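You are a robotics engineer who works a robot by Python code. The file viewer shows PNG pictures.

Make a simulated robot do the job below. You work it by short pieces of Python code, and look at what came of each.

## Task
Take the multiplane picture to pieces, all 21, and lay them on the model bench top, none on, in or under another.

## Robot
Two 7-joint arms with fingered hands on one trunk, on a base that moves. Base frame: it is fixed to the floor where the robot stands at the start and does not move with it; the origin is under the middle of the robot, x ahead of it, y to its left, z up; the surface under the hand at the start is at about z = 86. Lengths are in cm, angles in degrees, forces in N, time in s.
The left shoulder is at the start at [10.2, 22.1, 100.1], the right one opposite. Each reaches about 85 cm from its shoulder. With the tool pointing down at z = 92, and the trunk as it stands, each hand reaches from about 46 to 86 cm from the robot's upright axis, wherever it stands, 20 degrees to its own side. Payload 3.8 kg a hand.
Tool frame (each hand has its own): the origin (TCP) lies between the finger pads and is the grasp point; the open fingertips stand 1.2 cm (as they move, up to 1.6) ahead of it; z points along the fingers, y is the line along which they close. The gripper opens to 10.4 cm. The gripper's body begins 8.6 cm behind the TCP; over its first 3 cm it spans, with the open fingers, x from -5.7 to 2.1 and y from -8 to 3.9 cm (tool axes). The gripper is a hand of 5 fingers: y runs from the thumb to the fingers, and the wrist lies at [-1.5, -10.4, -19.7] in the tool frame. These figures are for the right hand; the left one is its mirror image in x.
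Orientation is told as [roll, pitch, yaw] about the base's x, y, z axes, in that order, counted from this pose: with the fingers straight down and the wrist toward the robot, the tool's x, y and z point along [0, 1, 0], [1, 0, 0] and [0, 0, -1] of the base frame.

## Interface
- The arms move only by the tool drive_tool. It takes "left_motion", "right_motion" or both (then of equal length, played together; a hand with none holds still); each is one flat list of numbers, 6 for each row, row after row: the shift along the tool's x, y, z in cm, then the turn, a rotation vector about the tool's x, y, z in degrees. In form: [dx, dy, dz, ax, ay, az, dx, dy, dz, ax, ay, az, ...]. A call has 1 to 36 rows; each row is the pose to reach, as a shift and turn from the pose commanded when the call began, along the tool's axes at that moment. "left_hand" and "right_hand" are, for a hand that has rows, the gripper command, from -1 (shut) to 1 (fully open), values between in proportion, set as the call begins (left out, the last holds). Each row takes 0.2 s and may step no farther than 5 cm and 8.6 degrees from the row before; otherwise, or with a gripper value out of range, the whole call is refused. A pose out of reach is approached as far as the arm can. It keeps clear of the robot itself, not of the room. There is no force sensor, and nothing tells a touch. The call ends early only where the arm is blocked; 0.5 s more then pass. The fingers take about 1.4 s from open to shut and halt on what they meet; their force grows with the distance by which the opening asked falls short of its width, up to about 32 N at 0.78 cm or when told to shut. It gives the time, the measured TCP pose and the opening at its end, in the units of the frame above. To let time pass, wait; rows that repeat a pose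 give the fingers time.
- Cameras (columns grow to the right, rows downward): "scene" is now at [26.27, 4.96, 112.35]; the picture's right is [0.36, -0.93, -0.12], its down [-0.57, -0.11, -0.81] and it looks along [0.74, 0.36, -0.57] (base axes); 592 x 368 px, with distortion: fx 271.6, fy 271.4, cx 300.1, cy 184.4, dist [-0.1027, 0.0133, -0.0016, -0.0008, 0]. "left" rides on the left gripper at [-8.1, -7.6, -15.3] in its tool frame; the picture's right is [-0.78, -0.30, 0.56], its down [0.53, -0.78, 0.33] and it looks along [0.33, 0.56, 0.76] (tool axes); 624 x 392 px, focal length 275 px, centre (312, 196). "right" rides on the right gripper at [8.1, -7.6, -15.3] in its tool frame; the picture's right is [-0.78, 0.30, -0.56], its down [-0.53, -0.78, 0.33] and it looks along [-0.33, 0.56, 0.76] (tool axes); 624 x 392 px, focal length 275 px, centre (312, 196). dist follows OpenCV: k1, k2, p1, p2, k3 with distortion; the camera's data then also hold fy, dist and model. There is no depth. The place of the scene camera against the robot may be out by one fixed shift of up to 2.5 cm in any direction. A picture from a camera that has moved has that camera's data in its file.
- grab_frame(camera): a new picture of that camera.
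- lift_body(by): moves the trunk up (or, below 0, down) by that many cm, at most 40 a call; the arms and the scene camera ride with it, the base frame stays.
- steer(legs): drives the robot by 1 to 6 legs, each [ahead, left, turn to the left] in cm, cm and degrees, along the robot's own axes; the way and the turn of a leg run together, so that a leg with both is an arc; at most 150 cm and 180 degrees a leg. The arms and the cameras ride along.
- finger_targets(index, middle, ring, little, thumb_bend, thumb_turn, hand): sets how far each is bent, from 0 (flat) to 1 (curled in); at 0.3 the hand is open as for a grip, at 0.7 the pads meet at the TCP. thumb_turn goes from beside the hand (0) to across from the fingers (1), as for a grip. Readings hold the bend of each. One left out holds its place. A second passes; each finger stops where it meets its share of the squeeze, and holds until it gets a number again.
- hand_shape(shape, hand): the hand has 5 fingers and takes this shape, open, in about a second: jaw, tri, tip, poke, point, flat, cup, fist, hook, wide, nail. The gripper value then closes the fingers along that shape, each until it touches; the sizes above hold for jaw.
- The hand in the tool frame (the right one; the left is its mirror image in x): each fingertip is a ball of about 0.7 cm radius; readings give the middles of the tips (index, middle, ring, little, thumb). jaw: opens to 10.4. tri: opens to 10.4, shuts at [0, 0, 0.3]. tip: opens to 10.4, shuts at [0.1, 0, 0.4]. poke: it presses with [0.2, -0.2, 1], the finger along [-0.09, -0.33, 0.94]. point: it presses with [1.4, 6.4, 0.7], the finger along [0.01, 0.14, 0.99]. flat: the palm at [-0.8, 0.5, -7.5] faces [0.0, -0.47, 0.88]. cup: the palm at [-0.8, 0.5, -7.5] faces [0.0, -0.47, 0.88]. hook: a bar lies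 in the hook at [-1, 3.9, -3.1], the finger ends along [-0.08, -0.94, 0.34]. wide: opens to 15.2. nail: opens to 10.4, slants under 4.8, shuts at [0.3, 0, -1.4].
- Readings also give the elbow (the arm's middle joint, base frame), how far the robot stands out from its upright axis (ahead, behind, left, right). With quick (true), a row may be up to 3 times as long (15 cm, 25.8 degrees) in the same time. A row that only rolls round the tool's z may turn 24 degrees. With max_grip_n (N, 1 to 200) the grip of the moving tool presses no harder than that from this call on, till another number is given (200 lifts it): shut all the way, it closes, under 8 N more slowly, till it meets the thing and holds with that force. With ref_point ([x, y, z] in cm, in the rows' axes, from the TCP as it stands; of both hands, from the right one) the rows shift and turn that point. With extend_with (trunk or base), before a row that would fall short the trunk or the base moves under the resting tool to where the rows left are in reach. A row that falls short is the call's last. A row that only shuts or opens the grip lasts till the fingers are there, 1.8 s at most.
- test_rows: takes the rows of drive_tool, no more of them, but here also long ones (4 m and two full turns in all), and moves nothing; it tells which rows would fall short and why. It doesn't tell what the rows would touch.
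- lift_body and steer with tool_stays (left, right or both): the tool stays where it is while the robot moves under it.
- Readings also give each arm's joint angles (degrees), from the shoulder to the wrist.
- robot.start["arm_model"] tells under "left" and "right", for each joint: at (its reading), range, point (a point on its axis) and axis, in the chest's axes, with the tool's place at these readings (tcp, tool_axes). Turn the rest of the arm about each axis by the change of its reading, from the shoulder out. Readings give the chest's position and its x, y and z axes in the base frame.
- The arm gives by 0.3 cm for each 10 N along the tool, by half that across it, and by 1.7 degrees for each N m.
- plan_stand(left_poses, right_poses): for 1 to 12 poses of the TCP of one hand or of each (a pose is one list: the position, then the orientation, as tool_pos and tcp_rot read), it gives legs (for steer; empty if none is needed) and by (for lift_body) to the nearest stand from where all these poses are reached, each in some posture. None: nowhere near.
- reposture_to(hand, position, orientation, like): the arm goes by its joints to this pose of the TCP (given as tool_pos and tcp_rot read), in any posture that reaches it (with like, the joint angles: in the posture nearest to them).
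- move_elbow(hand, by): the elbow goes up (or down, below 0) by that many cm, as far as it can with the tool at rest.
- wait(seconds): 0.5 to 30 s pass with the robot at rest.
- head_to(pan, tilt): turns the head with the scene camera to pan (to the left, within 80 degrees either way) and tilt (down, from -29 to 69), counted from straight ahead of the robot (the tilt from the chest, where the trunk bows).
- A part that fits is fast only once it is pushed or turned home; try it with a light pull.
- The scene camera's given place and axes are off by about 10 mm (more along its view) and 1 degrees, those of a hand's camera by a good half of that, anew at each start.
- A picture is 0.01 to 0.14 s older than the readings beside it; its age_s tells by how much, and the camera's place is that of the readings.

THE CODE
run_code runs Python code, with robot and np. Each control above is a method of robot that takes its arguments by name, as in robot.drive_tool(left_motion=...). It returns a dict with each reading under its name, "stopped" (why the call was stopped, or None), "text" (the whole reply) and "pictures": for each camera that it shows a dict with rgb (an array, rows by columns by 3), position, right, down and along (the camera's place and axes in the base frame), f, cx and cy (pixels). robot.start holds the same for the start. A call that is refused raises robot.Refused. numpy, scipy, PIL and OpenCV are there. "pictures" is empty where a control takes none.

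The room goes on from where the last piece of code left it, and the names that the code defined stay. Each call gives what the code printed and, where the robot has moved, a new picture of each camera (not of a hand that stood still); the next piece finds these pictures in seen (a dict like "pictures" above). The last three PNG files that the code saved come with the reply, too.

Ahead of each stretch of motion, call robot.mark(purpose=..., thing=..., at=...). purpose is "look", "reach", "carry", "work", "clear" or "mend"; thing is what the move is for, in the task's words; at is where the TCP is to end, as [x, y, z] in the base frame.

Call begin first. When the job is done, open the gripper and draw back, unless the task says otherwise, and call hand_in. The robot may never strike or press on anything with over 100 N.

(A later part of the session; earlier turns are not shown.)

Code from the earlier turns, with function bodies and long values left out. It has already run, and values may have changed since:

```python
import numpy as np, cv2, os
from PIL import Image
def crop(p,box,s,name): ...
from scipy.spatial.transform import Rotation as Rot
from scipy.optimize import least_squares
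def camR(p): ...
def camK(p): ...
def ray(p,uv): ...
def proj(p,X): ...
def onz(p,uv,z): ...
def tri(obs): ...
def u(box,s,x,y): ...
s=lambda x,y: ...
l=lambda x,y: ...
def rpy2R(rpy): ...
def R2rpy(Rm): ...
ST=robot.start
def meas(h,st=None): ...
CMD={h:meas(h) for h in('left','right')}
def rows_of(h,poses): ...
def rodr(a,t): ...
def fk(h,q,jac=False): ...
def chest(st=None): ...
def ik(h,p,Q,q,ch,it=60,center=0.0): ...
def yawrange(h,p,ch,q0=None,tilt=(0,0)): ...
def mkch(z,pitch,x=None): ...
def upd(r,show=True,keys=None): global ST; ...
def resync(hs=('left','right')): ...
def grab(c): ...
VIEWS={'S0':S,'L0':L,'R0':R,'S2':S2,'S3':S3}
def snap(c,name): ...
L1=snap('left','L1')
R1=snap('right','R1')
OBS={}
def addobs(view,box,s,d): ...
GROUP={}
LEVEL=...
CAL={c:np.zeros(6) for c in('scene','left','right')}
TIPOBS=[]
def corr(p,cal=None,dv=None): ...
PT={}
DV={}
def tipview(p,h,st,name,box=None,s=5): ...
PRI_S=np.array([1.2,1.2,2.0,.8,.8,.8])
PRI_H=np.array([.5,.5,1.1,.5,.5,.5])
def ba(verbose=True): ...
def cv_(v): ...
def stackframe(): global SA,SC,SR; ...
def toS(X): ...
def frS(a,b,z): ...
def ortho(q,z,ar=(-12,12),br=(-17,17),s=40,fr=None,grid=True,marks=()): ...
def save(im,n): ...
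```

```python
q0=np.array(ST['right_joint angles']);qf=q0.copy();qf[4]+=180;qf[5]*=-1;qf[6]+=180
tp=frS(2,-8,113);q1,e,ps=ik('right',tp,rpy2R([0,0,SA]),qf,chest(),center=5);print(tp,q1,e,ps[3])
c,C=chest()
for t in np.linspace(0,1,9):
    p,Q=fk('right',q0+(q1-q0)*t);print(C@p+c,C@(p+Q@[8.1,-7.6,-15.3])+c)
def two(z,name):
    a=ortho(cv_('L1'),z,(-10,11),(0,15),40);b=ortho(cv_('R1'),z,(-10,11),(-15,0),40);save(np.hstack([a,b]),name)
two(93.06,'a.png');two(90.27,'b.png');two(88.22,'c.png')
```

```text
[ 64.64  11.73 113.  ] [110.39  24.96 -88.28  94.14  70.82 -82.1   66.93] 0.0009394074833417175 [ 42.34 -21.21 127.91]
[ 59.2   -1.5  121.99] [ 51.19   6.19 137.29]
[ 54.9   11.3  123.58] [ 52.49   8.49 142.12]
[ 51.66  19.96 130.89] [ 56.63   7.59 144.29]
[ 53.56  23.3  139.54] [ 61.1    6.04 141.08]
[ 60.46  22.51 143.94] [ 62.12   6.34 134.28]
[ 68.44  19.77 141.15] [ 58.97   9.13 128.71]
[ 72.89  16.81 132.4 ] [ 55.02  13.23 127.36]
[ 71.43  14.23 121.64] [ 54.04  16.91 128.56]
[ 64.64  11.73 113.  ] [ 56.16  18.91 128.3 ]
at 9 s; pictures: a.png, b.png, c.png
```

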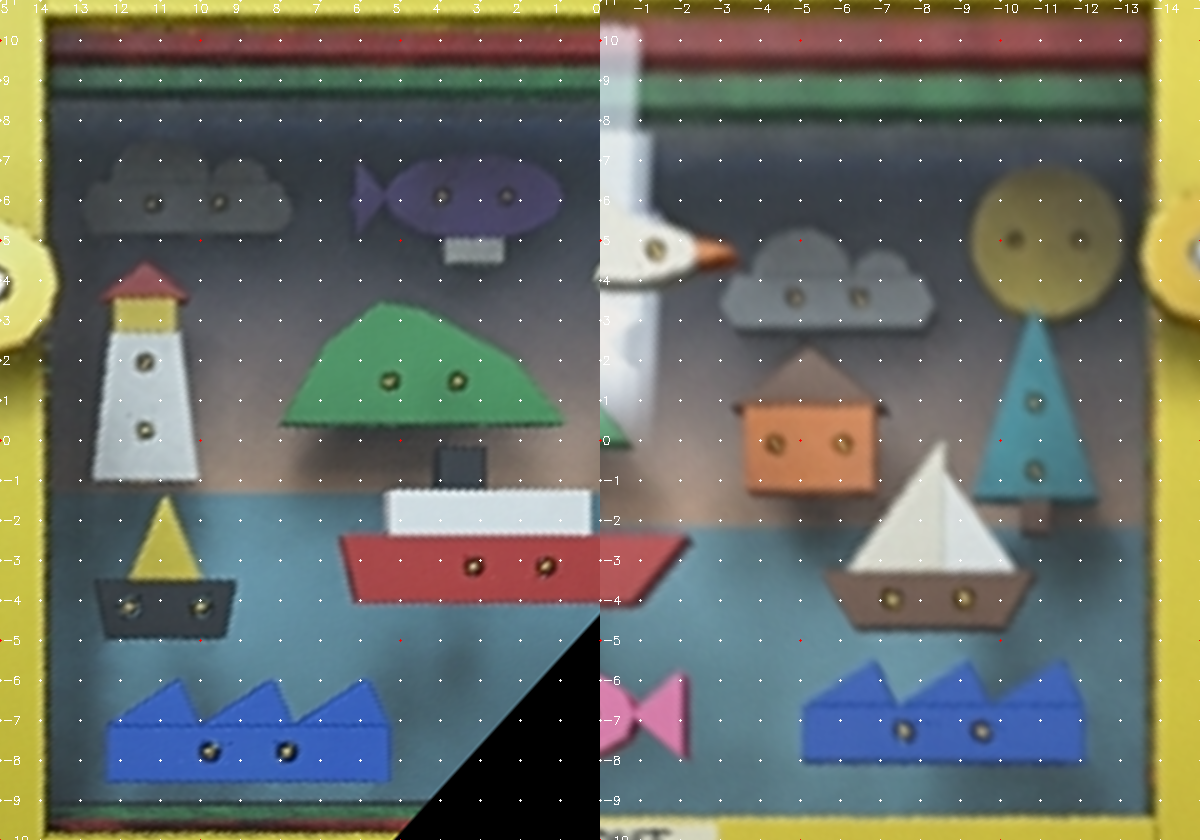

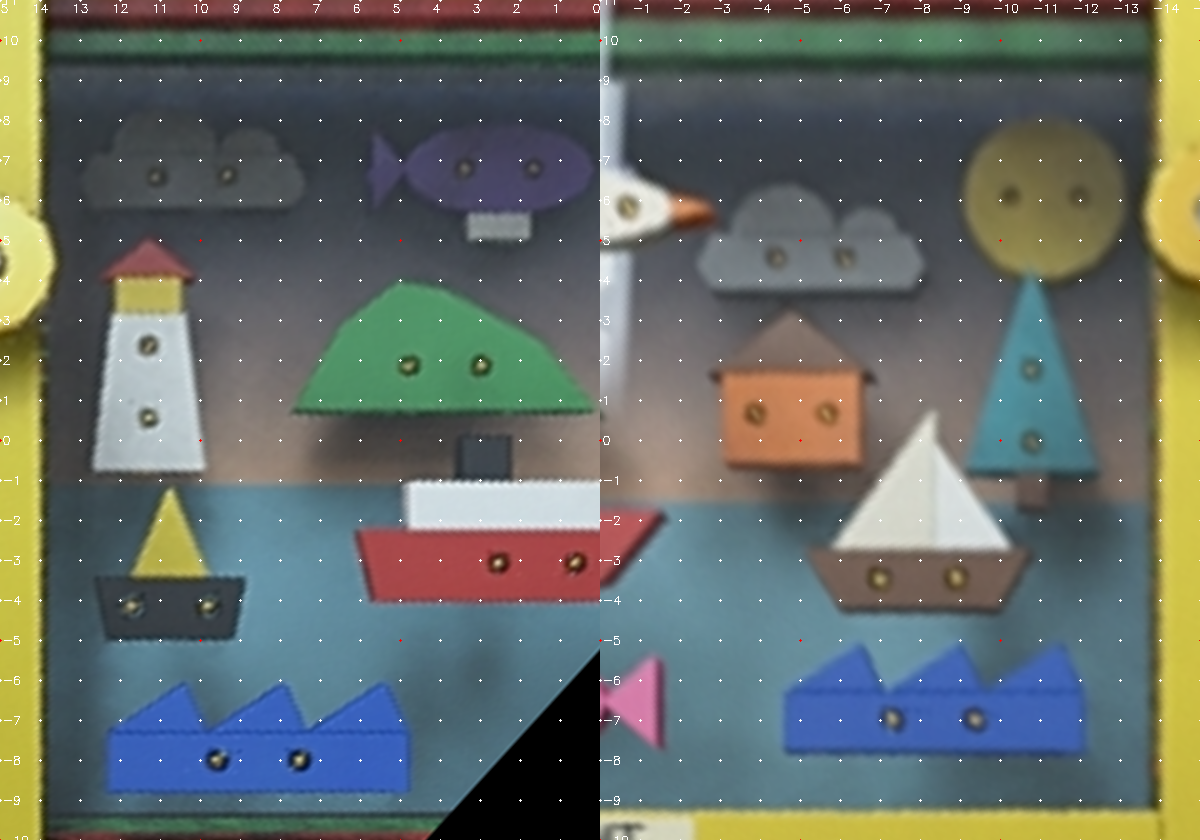

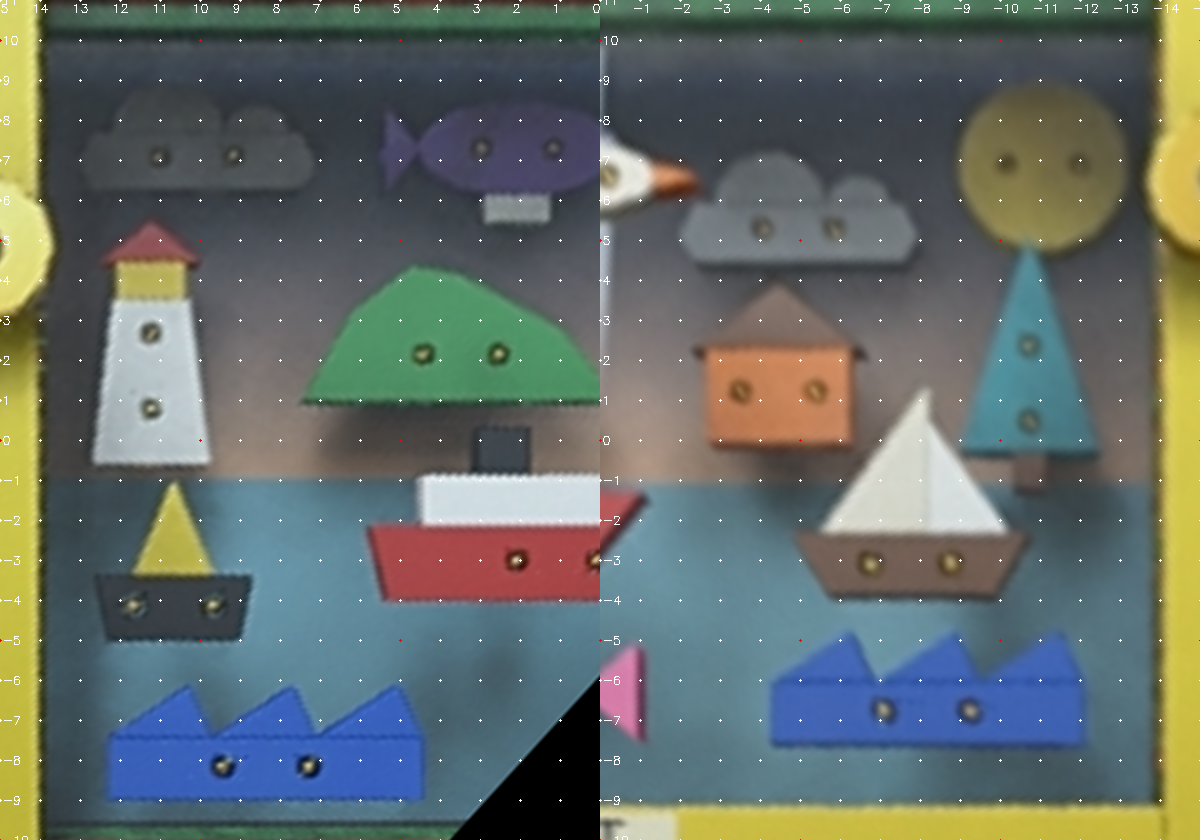

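```python
tp=np.array([62.0,4.0,114.0]);q1,e,ps=ik('right',tp,rpy2R([0,0,-6]),qf,chest(),center=5);print(q1,e)
robot.mark(purpose='reach',thing='bird figure',at=list(frS(3.66,-1.75,96).round(1)))
r=upd(robot.reposture_to(hand='right',position=list(tp),orientation=[0,0,-6],like=[float(x) for x in q1]),False)
r=upd(robot.hand_shape(shape='nail',hand='right'))
resync(['right'])
R2=snap('right','R2')
```

```text
[113.57  36.64 -88.82 106.3   71.65 -90.    77.51] 0.0013800209464228162
time: 15.0
left_tool_pos: [61.77, 39.73, 122.03]
left_tcp_rot: [0.0, 0.0, 3.0]
left_opening: 10.36
left_shape: jaw
left_bend: [0.3, 0.3, 0.3, 0.3, 0.3, 0.97]
left_fingertips: [[-0.61, 5.76, 0.26], [1.01, 5.86, 0.39], [2.82, 5.99, -0.06], [4.31, 5.7, -1.85], [-0.01, -5.88, 0.25]]
left_joint angles: [108.5, 61.0, -70.7, 98.3, 78.8, -90.2, 35.5]
left_elbow: [27.28, 55.92, 125.16]
right_tool_pos: [62.02, 3.92, 113.97]
right_tcp_rot: [0.3, -0.2, -5.9]
right_opening: 10.39
right_shape: nail
right_bend: [0.3, 0.9, 0.92, 0.93, 0.3, 0.97]
right_fingertips: [[-0.06, 5.74, 0.17], [-0.83, -0.29, -4.32], [-2.58, -0.7, -5.07], [-3.62, -0.9, -5.67], [0.0, -5.82, 0.23]]
right_joint angles: [112.0, 36.6, -86.7, 106.3, 70.6, -91.1, 77.1]
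right_elbow: [39.89, -26.59, 127.56]
trunk travel left (down, up): [-27.8, 17.8]
robot x, y, heading: [10.83, 9.09, 2.9]
stands out: [60.4, 38.0, 53.5, 43.4]
chest position: [10.21, 8.78, 120.46]
chest axes: [[0.9949, 0.0516, -0.0864], [-0.0518, 0.9987, -0.0001], [0.0862, 0.0045, 0.9963]]
head pan, tilt: [2.1, 44.0]
at 15 s; pictures: scene, right
```

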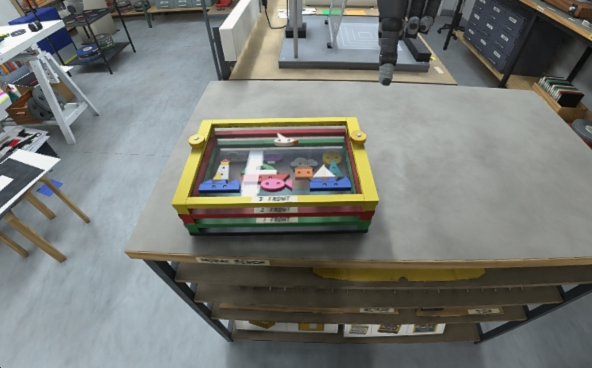

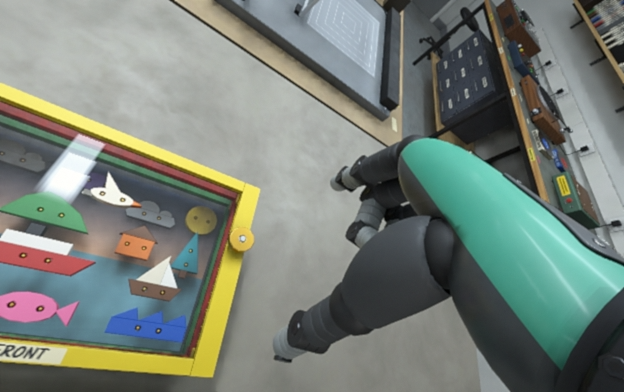

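```python
from scipy.spatial.transform import Slerp
def W(p,yaw=None,r=0.0,v=None,rpy=None):
    return dict(p=np.array(p,float),rpy=(np.array(rpy,float) if rpy is not None else (None if yaw is None else np.array([0,0,yaw],float))),r=r,v=v)
YAW={h:R2rpy(CMD[h][1])[2] for h in CMD}
def plan(h,wps,vmax=3.6,acc=1.1,amax=8.0,v0=0.5,vend=0.5,n=None):
    p0,Q0=CMD[h];e0=R2rpy(Q0);e0[2]+=360*np.round((YAW[h]-e0[2])/360)
    k=vmax/amax
    K=[np.r_[p0,e0*k]];rs=[0];vs=[]
    for w in wps:
        K.append(np.r_[w['p'],K[-1][3:] if w['rpy'] is None else w['rpy']*k]);rs.append(w['r']);vs.append(w['v'] or vmax)
    nrm=lambda d:max(np.linalg.norm(d[:3]),np.linalg.norm(d[3:]))
    D=[K[0]];V=[vs[0]]
    def line(b,v):
        a=D[-1];m=max(1,int(nrm(b-a)/0.05))
        for t in np.linspace(0,1,m+1)[1:]: D.append(a+(b-a)*t);V.append(v)
    for i in range(1,len(K)):
        if i<len(K)-1 and rs[i]>0:
            l1=nrm(K[i]-K[i-1]);l2=nrm(K[i+1]-K[i])
            r1=min(rs[i],nrm(K[i]-D[-1]));r2=min(rs[i],l2*(0.5 if (i+1<len(K)-1 and rs[i+1]>0) else 1))
            a=K[i]+(K[i-1]-K[i])*r1/max(l1,1e-6);b=K[i]+(K[i+1]-K[i])*r2/max(l2,1e-6)
            line(a,vs[i-1])
            for t in np.linspace(0,1,max(2,int((r1+r2)/0.05)))[1:]: D.append((1-t)**2*a+2*t*(1-t)*K[i]+t*t*b);V.append(max(vs[i-1],vs[i]))
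        else: line(K[i],vs[i-1])
    D=np.array(D);V=np.array(V,float);ds=np.array([nrm(d) for d in np.diff(D,axis=0)])+1e-9
    V[0]=min(V[0],v0);V[-1]=min(V[-1],vend)
    for i in range(1,len(V)): V[i]=min(V[i],np.sqrt(V[i-1]**2+2*acc*ds[i-1]))
    for i in range(len(V)-2,-1,-1): V[i]=min(V[i],np.sqrt(V[i+1]**2+2*acc*ds[i]))
    T=np.r_[0,np.cumsum(ds/((V[1:]+V[:-1])/2))]
    N=n or max(1,int(np.ceil(T[-1])));ts=np.linspace(0,T[-1],N+1)[1:]
    X=np.stack([np.interp(ts,T,D[:,j]) for j in range(6)],1)
    return [(x[:3],x[3:]/k) for x in X]
OPENMAX={'left':10.4,'right':10.4}
def gv(w,h='right'): return float(np.clip(2*w/OPENMAX[h]-1,-1,1))
def brief(h):
    print(h,'pos',np.array(ST[h+'_tool_pos']),'S',toS(ST[h+'_tool_pos']),'rot',ST[h+'_tcp_rot'],'err',np.array(ST[h+'_tool_pos'])-CMD[h][0],'open',ST[h+'_opening'],'t',ST['time'])
    T=ST[h+'_fingertips'];print('   tips',T if ST[h+'_shape'] not in('nail','tip') else (T[0],T[4]),'bend',ST[h+'_bend'])
def play(seq,grip={},test=True,show=True,**kw):
    N=max(len(s_) for s_ in seq.values())
    seq={h:s_+[s_[-1]]*(N-len(s_)) for h,s_ in seq.items()}
    for i in range(0,N,36):
        part={h:[(p,rpy2R(e)) for p,e in s_[i:i+36]] for h,s_ in seq.items()}
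        args={h+'_motion':rows_of(h,ps) for h,ps in part.items()}
        if test:
            t=robot.test_rows(**args)['text']
            if 'would fall short' in t: print(t); raise RuntimeError('short')
        if i==0: args.update({h+'_hand':g_ for h,g_ in grip.items()})
        r=upd(robot.drive_tool(**args,**kw),False)
        for h in seq:
            CMD[h]=part[h][-1];YAW[h]=seq[h][i:i+36][-1][1][2]
        if r.get('stopped'):
            print(r['text']);resync(seq.keys());raise RuntimeError('stopped')
    if show:
        for h in seq: brief(h)
    return r
def go(h,wps,grip=None,kw={},show=True,**pk):
    return play({h:plan(h,wps,**pk)},{} if grip is None else {h:grip},show=show,**kw)
def hold(h,grip,n=1,show=True,**kw):
    e=R2rpy(CMD[h][1]);e[2]=YAW[h]
    return play({h:[(CMD[h][0],e)]*n},{h:grip},test=False,show=show,**kw)
print(robot.test_rows(right_motion=[0,0,1,0,0,0])['text'])
YAW['right']=-5.9
go('right',[W(frS(3.66,-1.75,106),SA-14,r=5),W(frS(3.66,-1.75,99.5))],grip=gv(2.9))
R3=snap('right','R3');S5=snap('scene','S5')
print(tipview(R3,'right',ST,'a.png',(200,150,400,330),6))
crop(S5,(230,60,370,200),7,'b.png')
```

```text
every row is in reach
right fingertips at the last pose, as now bent (base frame): [[67.8, 3.4, 112.8], [61.6, 3.1, 117.3], [61.0, 1.6, 118.1], [60.7, 0.5, 118.7], [56.1, 4.6, 112.8]]
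right pos [65.56 18.12 99.31] S [ 3.64 -1.76 99.31] rot [-0.4, 0.3, -7.6] err [-0.01 -0.01 -0.19] open 2.9 t 17.2
   tips ([0.25, 2.05, -1.45], [0.26, -2.19, -1.48]) bend [0.71, 0.93, 0.95, 0.96, 0.5, 1.0]
[[339.16 213.45]
 [381.6  246.06]
 [416.24 261.74]
 [441.67 271.05]
 [320.51 273.82]]
at 17 s; pictures: scene, right, a.png, b.png
```

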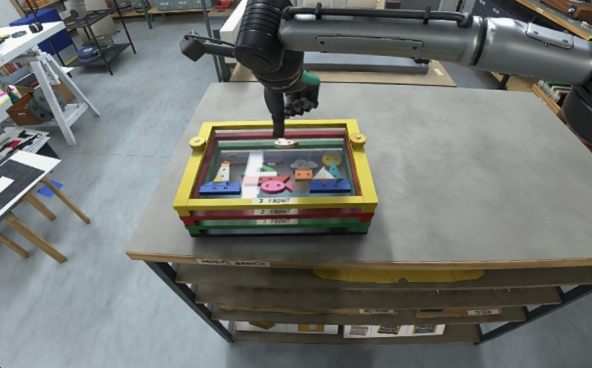

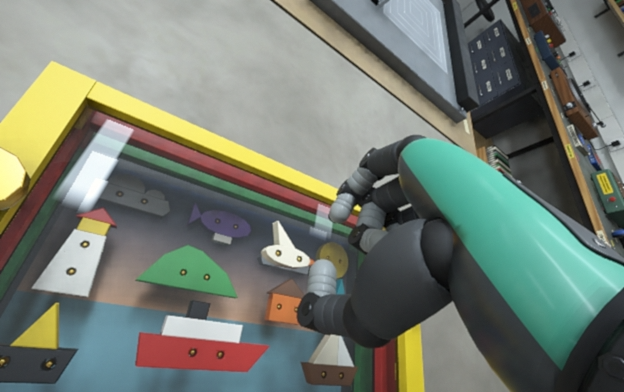

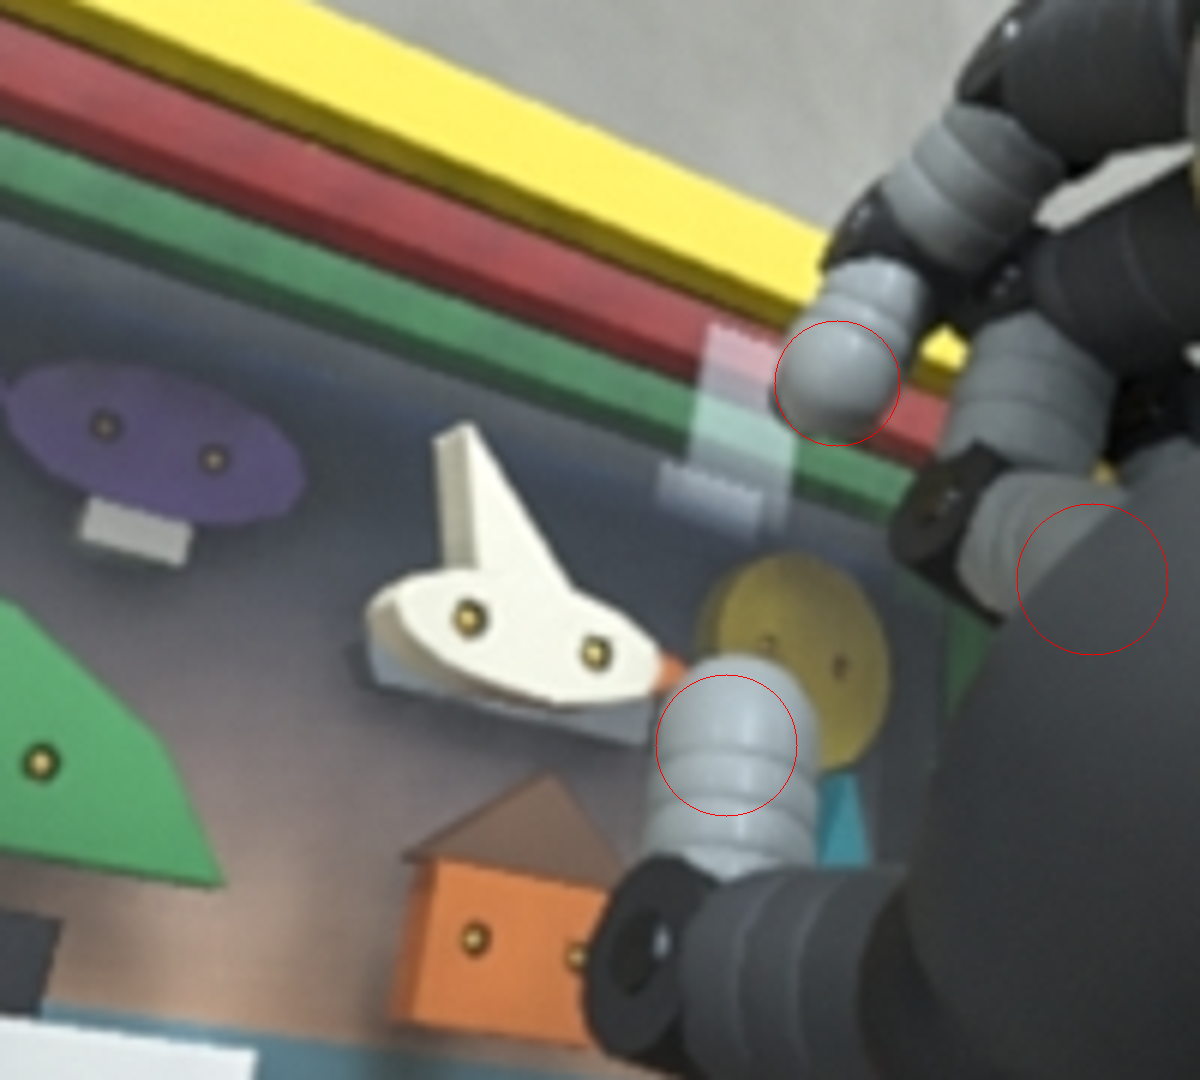

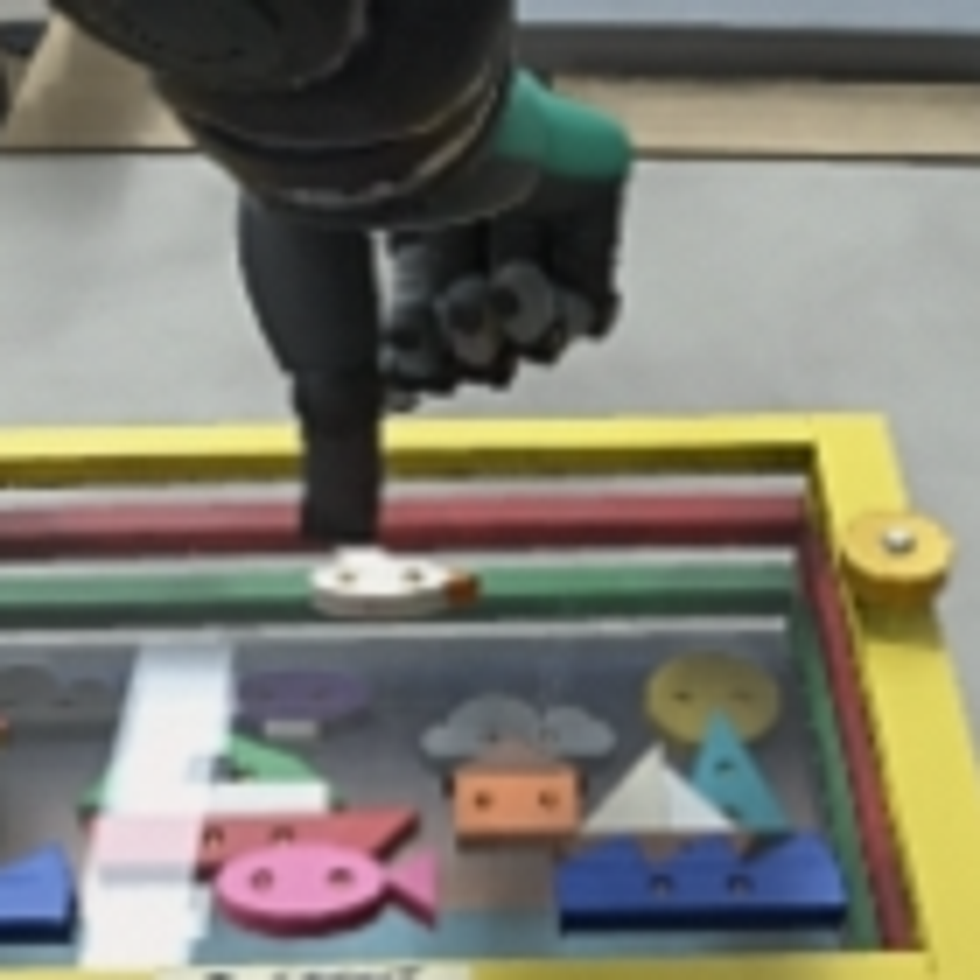

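```python
def patch(q,X,half=0.9,s=40):
    n=int(2*half*s)+1;t=(np.arange(n)-(n-1)/2)/s
    G=X+(-t[:,None,None])*SR[:,0]+(-t[None,:,None])*SR[:,1]
    uv=proj(q,G.reshape(-1,3)).reshape(n,n,2).astype(np.float32)
    return cv2.remap(q['rgb'],uv[...,0],uv[...,1],cv2.INTER_CUBIC),G,uv
def findpin(q,X,half=0.9,s=40):
    im,G,uv=patch(q,X,half,s)
    if uv.min()<1 or uv[...,0].max()>q['rgb'].shape[1]-2 or uv[...,1].max()>q['rgb'].shape[0]-2: return None
    t=np.arange(-14,15)/s;rr=np.hypot(*np.meshgrid(t,t))
    f=im.astype(np.float32);best=None
    tc=np.exp(-(rr/0.11)**2);tr=np.exp(-((rr-0.2)/0.07)**2);to=np.exp(-((rr-0.34)/0.05)**2)
    F=lambda ch,k:cv2.matchTemplate(ch,(k/k.sum()).astype(np.float32),cv2.TM_CCORR)
    lum=f.max(2);yel=(f[...,0]+f[...,1])/2
    c1=F(yel,tc)-F(yel,tr);c2=F(lum,to)-F(lum,tr)
    sc=c1+0.7*c2
    i,j=np.unravel_index(sc.argmax(),sc.shape)
    if min(i,j)==0 or max(i,j)==sc.shape[0]-1: return None
    return uv[i+14,j+14].astype(float),float(sc.max()),G[i+14,j+14]-X
GONE=set()
def autopins(v,names=None,thr=18,add=True,half=0.9):
    q=cv_(v);out={}
    for n in (names or [f+i for f in LEVEL if f not in GONE for i in '12']):
        if n not in PT: continue
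        r_=findpin(q,PT[n],half)
        if r_ and r_[1]>thr: out[n]=r_
    if not out: print(v,'no pins');return out
    d=np.array([o[2] for o in out.values()]);med=np.median(d,0)
    out={n:o for n,o in out.items() if np.linalg.norm(o[2]-med)<0.22}
    print(v,len(out),'pins, median offset (stack axes)',(med@SR)[:2],list(out))
    if add: OBS.setdefault(v,{}).update({n:tuple(o[0]) for n,o in out.items()})
    return out
autopins('R2');autopins('R3')
TIPOBS.append(('R3',ST['right_fingertips'][0],np.array(u((200,150),6,838,381))))
TIPOBS.append(('R3',ST['right_fingertips'][4],np.array(u((200,150),6,734,738))))
ba();stackframe();print(SC,SA,[(n,toS(PT[n])) for n in('bird1','bird2','bFL','nutR','sun1')])
q=cv_('R3')
top=onz(q,u((200,150),6,466,422),PT['bird1'][2]);
for th in(0.6,0.7,0.8,0.9,1.0): print(th,(proj(q,top-[0,0,th])[0]+.5-[200,150])*6)
top=onz(q,u((200,150),6,441,858),PT['house1'][2]);
for th in(0.6,0.7,0.8,0.9,1.0): print(th,(proj(q,onz(q,u((200,150),6,412,1018),PT['house1'][2])-[0,0,th])[0]+.5-[200,150])*6)
crop(R3,(0,40,200,240),6,'a.png');crop(R3,(0,200,400,392),3,'b.png')
```

```text
R2 18 pins, median offset (stack axes) [ 0.02 -0.2 ] ['waveR1', 'waveR2', 'fish2', 'bird1', 'bird2', 'sail1', 'sail2', 'steam2', 'tree1', 'tree2', 'house1', 'house2', 'hill1', 'hill2', 'cloudR1', 'cloudR2', 'cloudL2', 'air2']
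R3 17 pins, median offset (stack axes) [-0.13 -0.17] ['bird1', 'bird2', 'sail1', 'sail2', 'steam1', 'steam2', 'buoy2', 'house1', 'house2', 'hill1', 'hill2', 'light1', 'light2', 'cloudL1', 'cloudL2', 'air1', 'air2']
L0 rms 0.18 max 0.75 [ 0.02  0.06  0.04 -0.07 -0.03  0.04]
R0 rms 0.18 max 0.58 [ 0.06  0.09 -0.03 -0.05  0.03 -0.1 ]
R1 rms 0.15 max 0.54 [-0.01 -0.04  0.04  0.01  0.05  0.11]
L1 rms 0.14 max 0.40 [ 0.04 -0.04 -0.05  0.05  0.09 -0.06]
S0 rms 0.19 max 0.52 [ 0.25  0.14  0.13 -0.14  0.08 -0.03]
S2 rms 0.15 max 0.36 [-0.18  0.27 -0.14 -0.04 -0.12 -0.  ]
S3 rms 0.14 max 0.29 [ 0.01 -0.38  0.05  0.28  0.02  0.05]
S4 rms 0.17 max 0.44 [-0.09 -0.07 -0.02 -0.03 -0.02 -0.02]
R2 rms 0.09 max 0.20 [-0.04 -0.   -0.04  0.   -0.07 -0.05]
R3 rms 0.09 max 0.19 [ 0.01 -0.06 -0.01  0.07 -0.01  0.02]
tips [[-0.3, 0.9], [0.6, 0.8], [0.1, 1.7], [-2.7, 0.3], [1.2, -4.0], [-0.0, 0.3], [0.9, -1.3], [-1.5, -0.1], [0.7, 0.5], [-2.0, -0.3], [0.2, 0.5], [-1.0, 0.8]]
scene [-1.36  0.47  2.16  0.45 -0.44 -0.06] [0.19 0.18 0.16 0.17 0.18 0.17]
left [ 0.14 -0.35  1.69  0.04  0.56 -0.04] [0.09 0.08 0.11 0.17 0.18 0.16]
right [-0.29  0.06  0.54  0.2  -0.58 -0.24] [0.07 0.07 0.12 0.17 0.14 0.14]
point sd [0.13 0.13 0.19]
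[61.62 19.39 95.92] 6.516734941813292 [('bird1', array([ 3.67, -0.26, 95.99])), ('bird2', array([ 3.67, -2.06, 95.98])), ('bFL', array([-10.89,  15.96,  86.43])), ('nutR', array([  3.03, -14.88,  97.51])), ('sun1', array([  6.87, -10.16,  88.34]))]
0.6 [444.73 434.04]
0.7 [441.28 435.99]
0.8 [437.85 437.93]
0.9 [434.44 439.86]
1.0 [431.06 441.78]
0.6 [ 394.21 1017.28]
0.7 [ 391.31 1017.16]
0.8 [ 388.43 1017.05]
0.9 [ 385.57 1016.93]
1.0 [ 382.72 1016.81]
at 17 s; pictures: a.png, b.png
```

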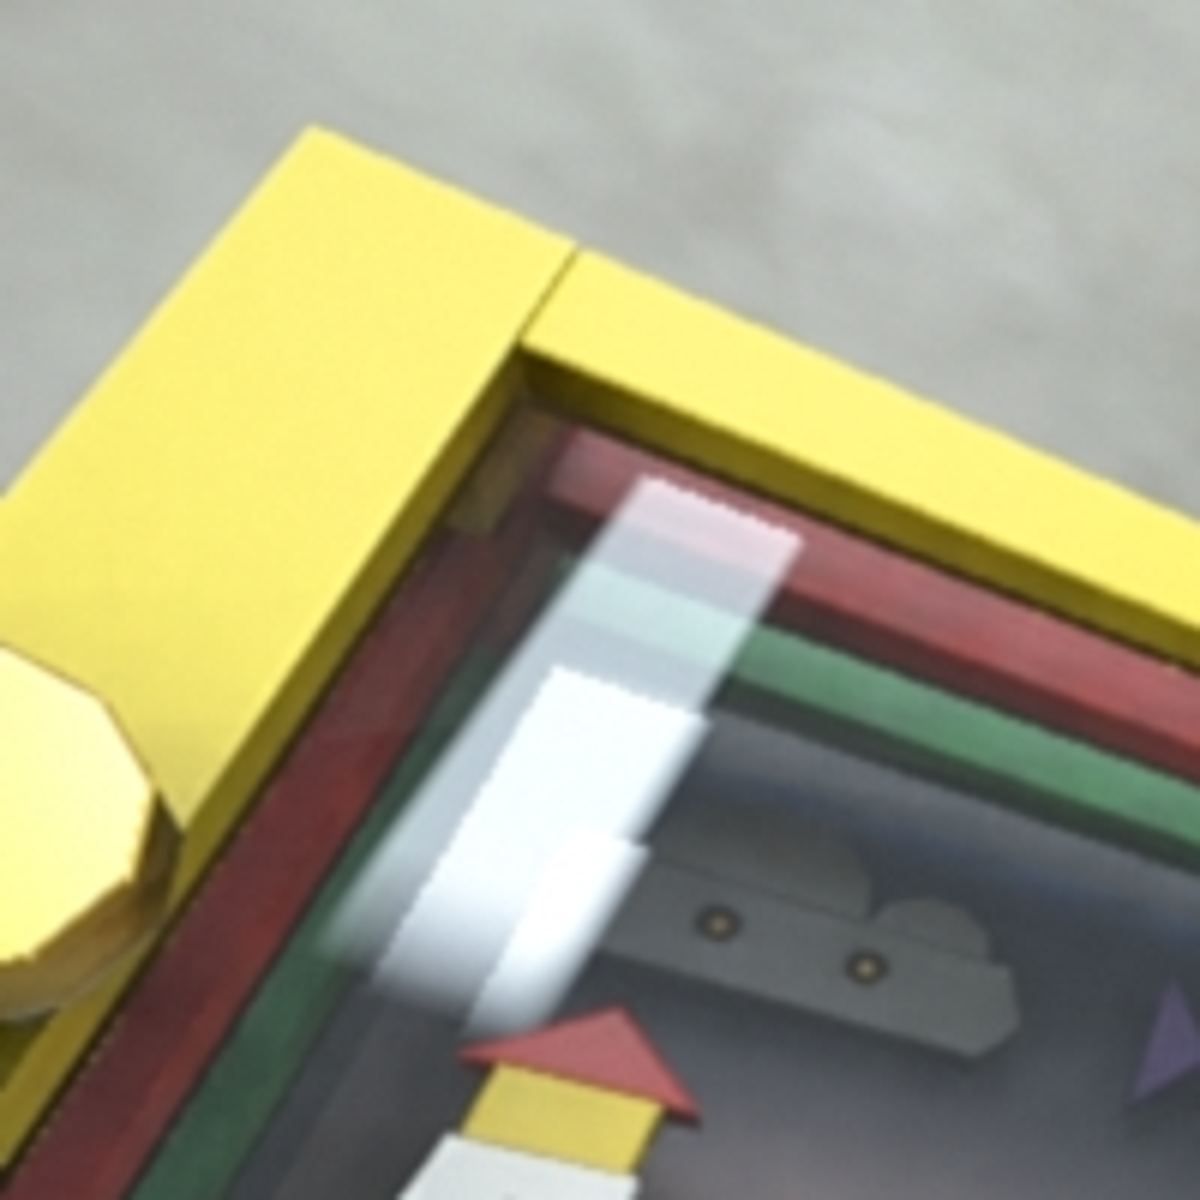

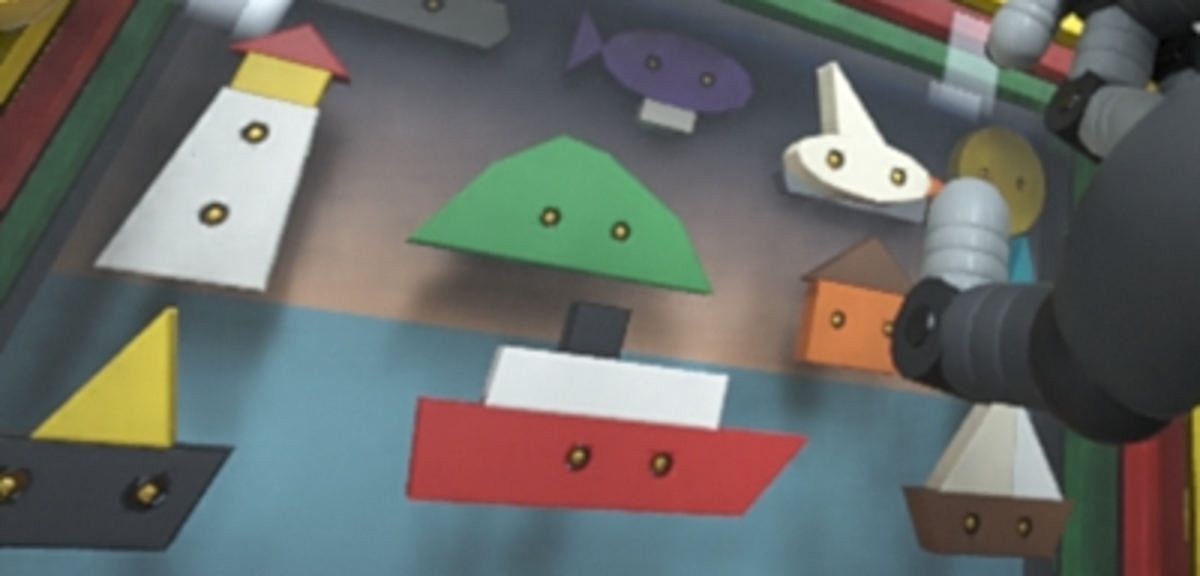

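```python
def sync(h):
    CMD[h]=meas(h);y=R2rpy(CMD[h][1])[2];YAW[h]=y+360*np.round((YAW[h]-y)/360)
def nailpos(h,X,yaw):
    # TCP so that the middle between the ball centres is over X; X[2] is the TCP height
    Q=rpy2R([0,0,yaw]);return np.array(X,float)-Q@np.array([0.26 if h=='right' else -0.26,-0.05,0])
GL={3:95.12,2:92.32,1:89.52,0:87.48}
sync('right')
go('right',[W(nailpos('right',frS(3.66,-1.75,97.5),SA-14),SA-14,r=1),W(nailpos('right',frS(3.66,-1.75,GL[3]-0.55),SA-14),v=0.9)],vend=0.3)
R4=snap('right','R4');tipview(R4,'right',ST,'a.png',(230,160,400,330),6);autopins('R4',add=False)
```

```text
right pos [65.43 17.88 94.59] S [ 3.62 -1.93 94.59] rot [0.3, 0.0, -7.6] err [-0.04  0.08  0.02] open 2.9 t 18.6
   tips ([0.25, 2.05, -1.45], [0.26, -2.19, -1.48]) bend [0.71, 0.93, 0.95, 0.96, 0.5, 1.0]
R4 12 pins, median offset (stack axes) [-0.13  0.08] ['bird1', 'bird2', 'steam1', 'steam2', 'hill1', 'hill2', 'light1', 'light2', 'cloudR1', 'cloudL2', 'air1', 'air2']
at 19 s; pictures: scene, right, a.png
```

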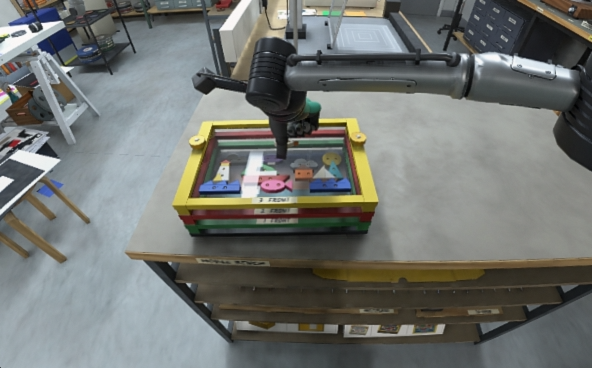

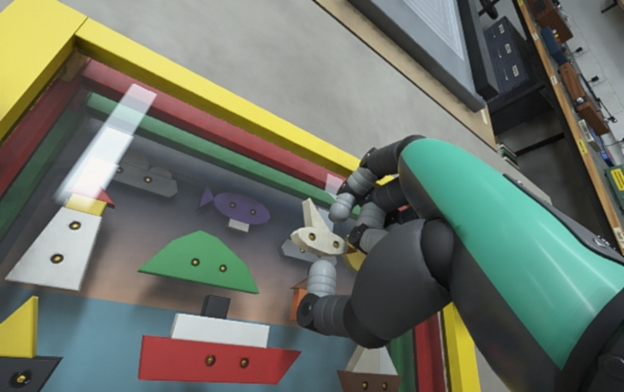

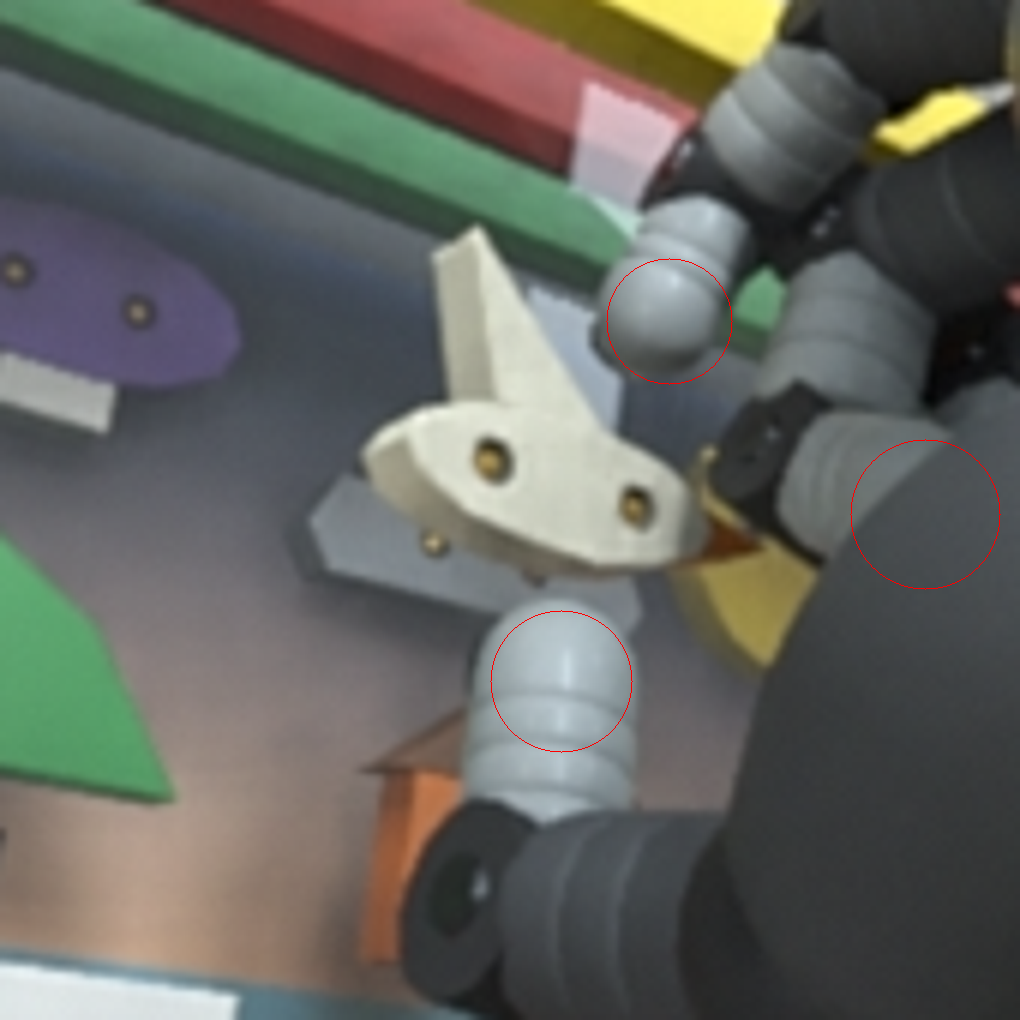

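```python
go('right',[W(CMD['right'][0]+[0,0,-0.3])],n=1)
```

```text
right pos [65.48 17.83 94.51] S [ 3.66 -1.98 94.51] rot [0.3, -0.1, -7.5] err [0.01 0.03 0.24] open 2.9 t 19.3
   tips ([0.25, 2.05, -1.45], [0.26, -2.19, -1.48]) bend [0.71, 0.93, 0.95, 0.96, 0.5, 1.0]
at 19 s; pictures: scene
```

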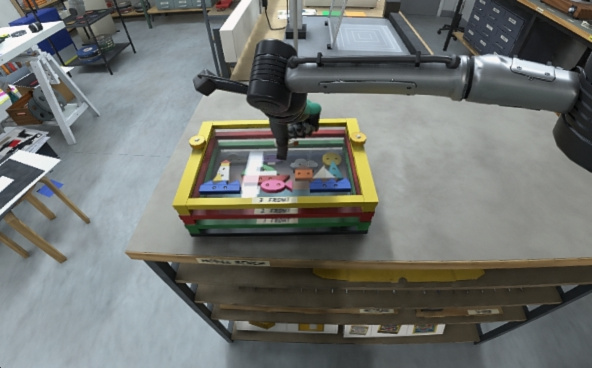

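```python
robot.mark(purpose='work',thing='bird figure',at=list((CMD['right'][0]+[0,0,2.7]).round(1)))
e=np.array([0,0,YAW['right']])
play({'right':[(CMD['right'][0]+[0,0,0.2],e)]*5},{'right':-1},test=False,max_grip_n=14)
R5=snap('right','R5');crop(R5,(230,160,400,330),5,'a.png')
p=CMD['right'][0].copy()
play({'right':[(p+[0,0,d],e) for d in(0.3,0.7,1.2,1.8,2.5)]},test=False)
R6=snap('right','R6');crop(R6,(230,160,400,330),5,'b.png');autopins('R6',add=False)
```

```text
right pos [65.42 17.69 94.57] S [ 3.59 -2.12 94.57] rot [0.3, -0.1, -7.6] err [-0.05 -0.11  0.1 ] open 0.92 t 20.8
   tips ([0.39, 1.15, -1.34], [0.25, -1.37, -1.55]) bend [0.74, 0.95, 0.97, 0.98, 0.5, 1.0]
right pos [65.5  17.75 97.08] S [ 3.67 -2.07 97.08] rot [0.2, -0.1, -7.6] err [ 0.03 -0.05  0.11] open 0.87 t 22.3
   tips ([0.25, 1.12, -1.23], [0.25, -1.37, -1.55]) bend [0.74, 1.0, 1.0, 1.0, 0.5, 1.0]
R6 13 pins, median offset (stack axes) [ 0.07 -0.02] ['steam1', 'steam2', 'house1', 'hill1', 'hill2', 'light1', 'light2', 'cloudR1', 'cloudR2', 'cloudL1', 'cloudL2', 'air1', 'air2']
at 22 s; pictures: scene, right, a.png, b.png
```

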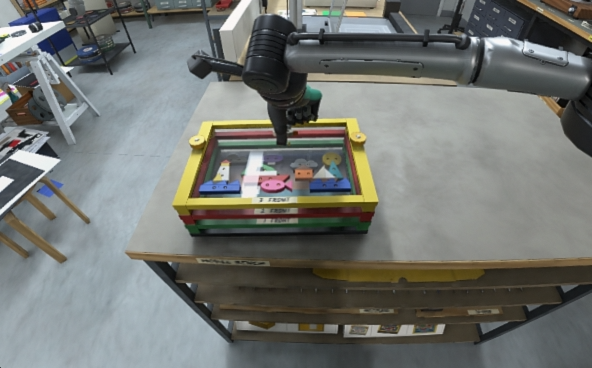

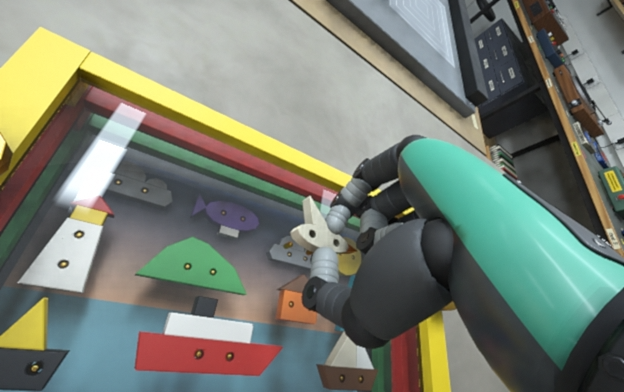

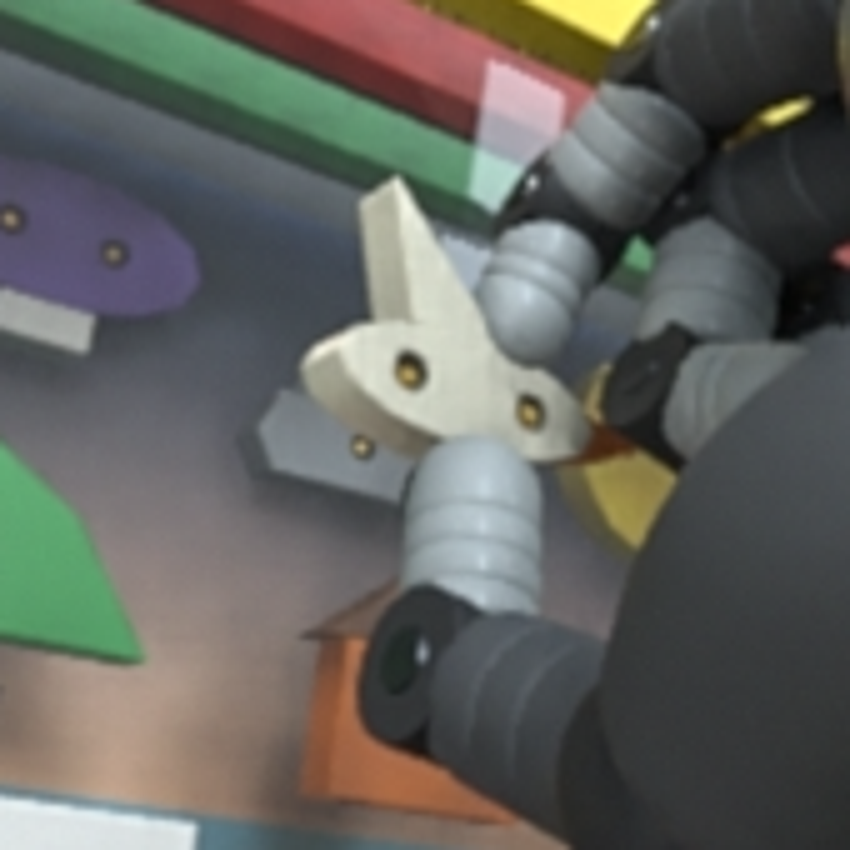

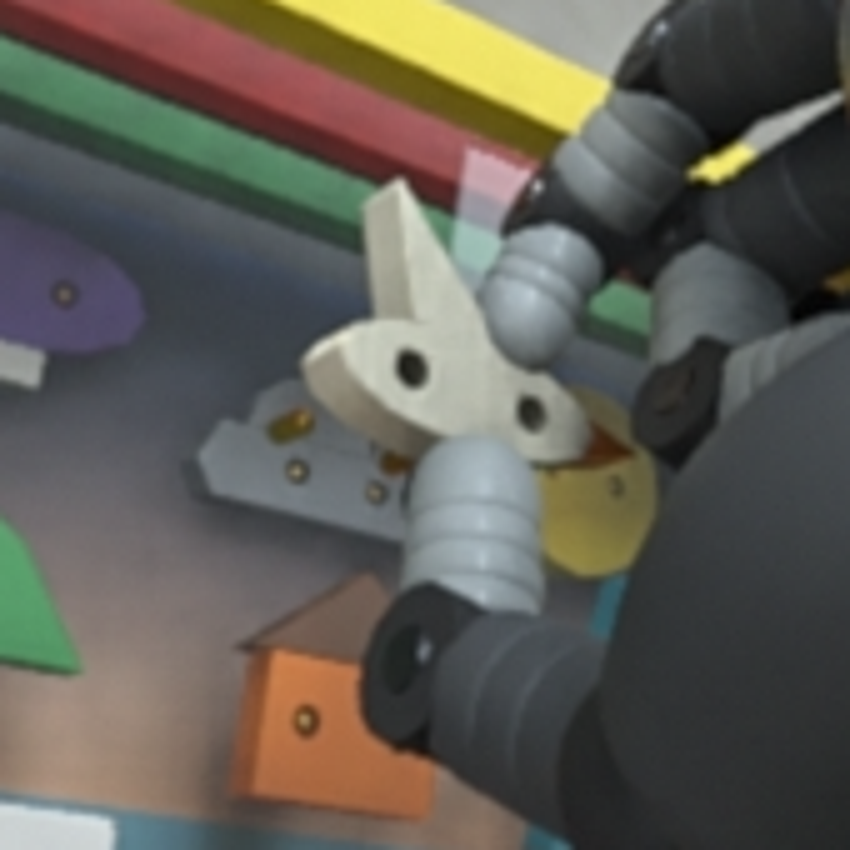

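```python
ZB=86.4
q=cv_('S2');cs=[onz(q,uv,ZB) for uv in [(36.5,293),(535.5,216),(413,109),(128,133)]];print(cs)
q=cv_('S4');print([onz(q,uv,ZB) for uv in [(125.5,251),(211,82)]],onz(q,(590,261),ZB))
BO=cs[0].copy();d=cs[1]-cs[0];BA=np.degrees(np.arctan2(d[0],-d[1]));print(BO,BA,np.linalg.norm(d))
def frB(u_,v_,z):
    a=np.radians(BA);return np.array([BO[0]+u_*np.cos(a)+v_*np.sin(a),BO[1]+u_*np.sin(a)-v_*np.cos(a),z])
def toB(X):
    a=np.radians(BA);d=np.array(X)[:2]-BO[:2];return np.array([d[0]*np.cos(a)+d[1]*np.sin(a),d[0]*np.sin(a)-d[1]*np.cos(a)])
print([toB(c) for c in cs],[toB(PT[k]) for k in('yFL','yFR','yBL','yBR')])
GONE.add('bird')
sync('right')
tgt=frB(24.5,51.5,ZB-0.55-0.2);print(tgt)
robot.mark(purpose='carry',thing='bird figure',at=list(tgt.round(1)))
p=CMD['right'][0]
go('right',[W([p[0],p[1],101.5],r=3),W([tgt[0],tgt[1],101.5],BA-14,r=5),W(tgt+[0,0,1.5],r=0.5),W(tgt,v=0.7)],vend=0.3)
R7=snap('right','R7');crop(R7,(230,160,400,330),5,'a.png')
```

```text
[array([44.24, 44.81, 86.4 ]), array([ 50.68, -62.75,  86.4 ]), array([111.76, -59.03,  86.4 ]), array([105.01,  48.23,  86.4 ])]
[array([44.49, 44.96, 86.4 ]), array([104.73,  48.42,  86.4 ])] [ 48.88 -39.54  86.4 ]
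[44.24 44.81 86.4 ] 3.4255889749076416 107.75999055660614
[array([0., 0.]), array([  0.  , 107.76]), array([ 61.19, 107.69]), array([60.87,  0.22])] [array([ 4.  , 11.13]), array([ 5.74, 43.02]), array([25.93,  9.75]), array([27.64, 41.78])]
[71.77 -5.13 85.65]
right pos [71.82 -5.02 85.72] S [  7.37 -25.41  85.72] rot [0.1, 0.0, -10.0] err [0.05 0.11 0.07] open 0.79 t 25.7
   tips ([0.26, 1.06, -1.24], [0.25, -1.37, -1.55]) bend [0.74, 1.0, 1.0, 1.0, 0.5, 1.0]
at 26 s; pictures: scene, right, a.png
```

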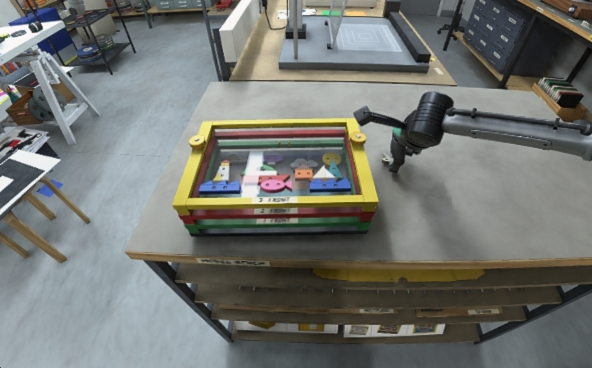

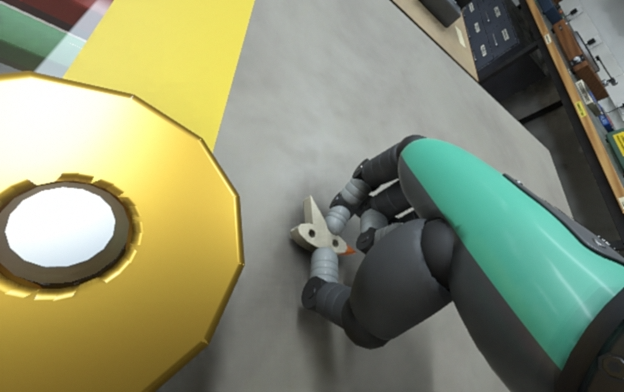

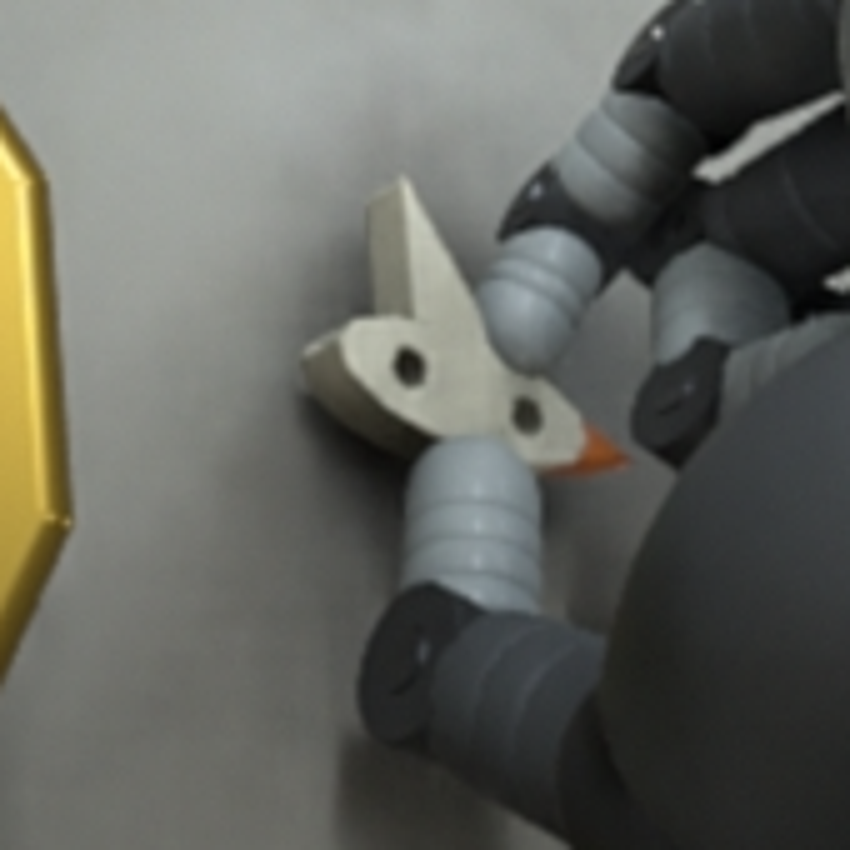

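```python
go('right',[W(CMD['right'][0]+[0,0,-0.3])],n=1)
R8=snap('right','R8');crop(R8,(230,160,400,330),5,'a.png');crop(snap('scene','S8'),(320,80,460,190),7,'b.png')
```

```text
right pos [71.88 -5.11 85.35] S [  7.42 -25.5   85.35] rot [0.1, 0.0, -10.0] err [ 0.11  0.02 -0.  ] open 0.79 t 26.2
   tips ([0.26, 1.06, -1.24], [0.25, -1.37, -1.55]) bend [0.74, 1.0, 1.0, 1.0, 0.5, 1.0]
at 26 s; pictures: scene, a.png, b.png
```

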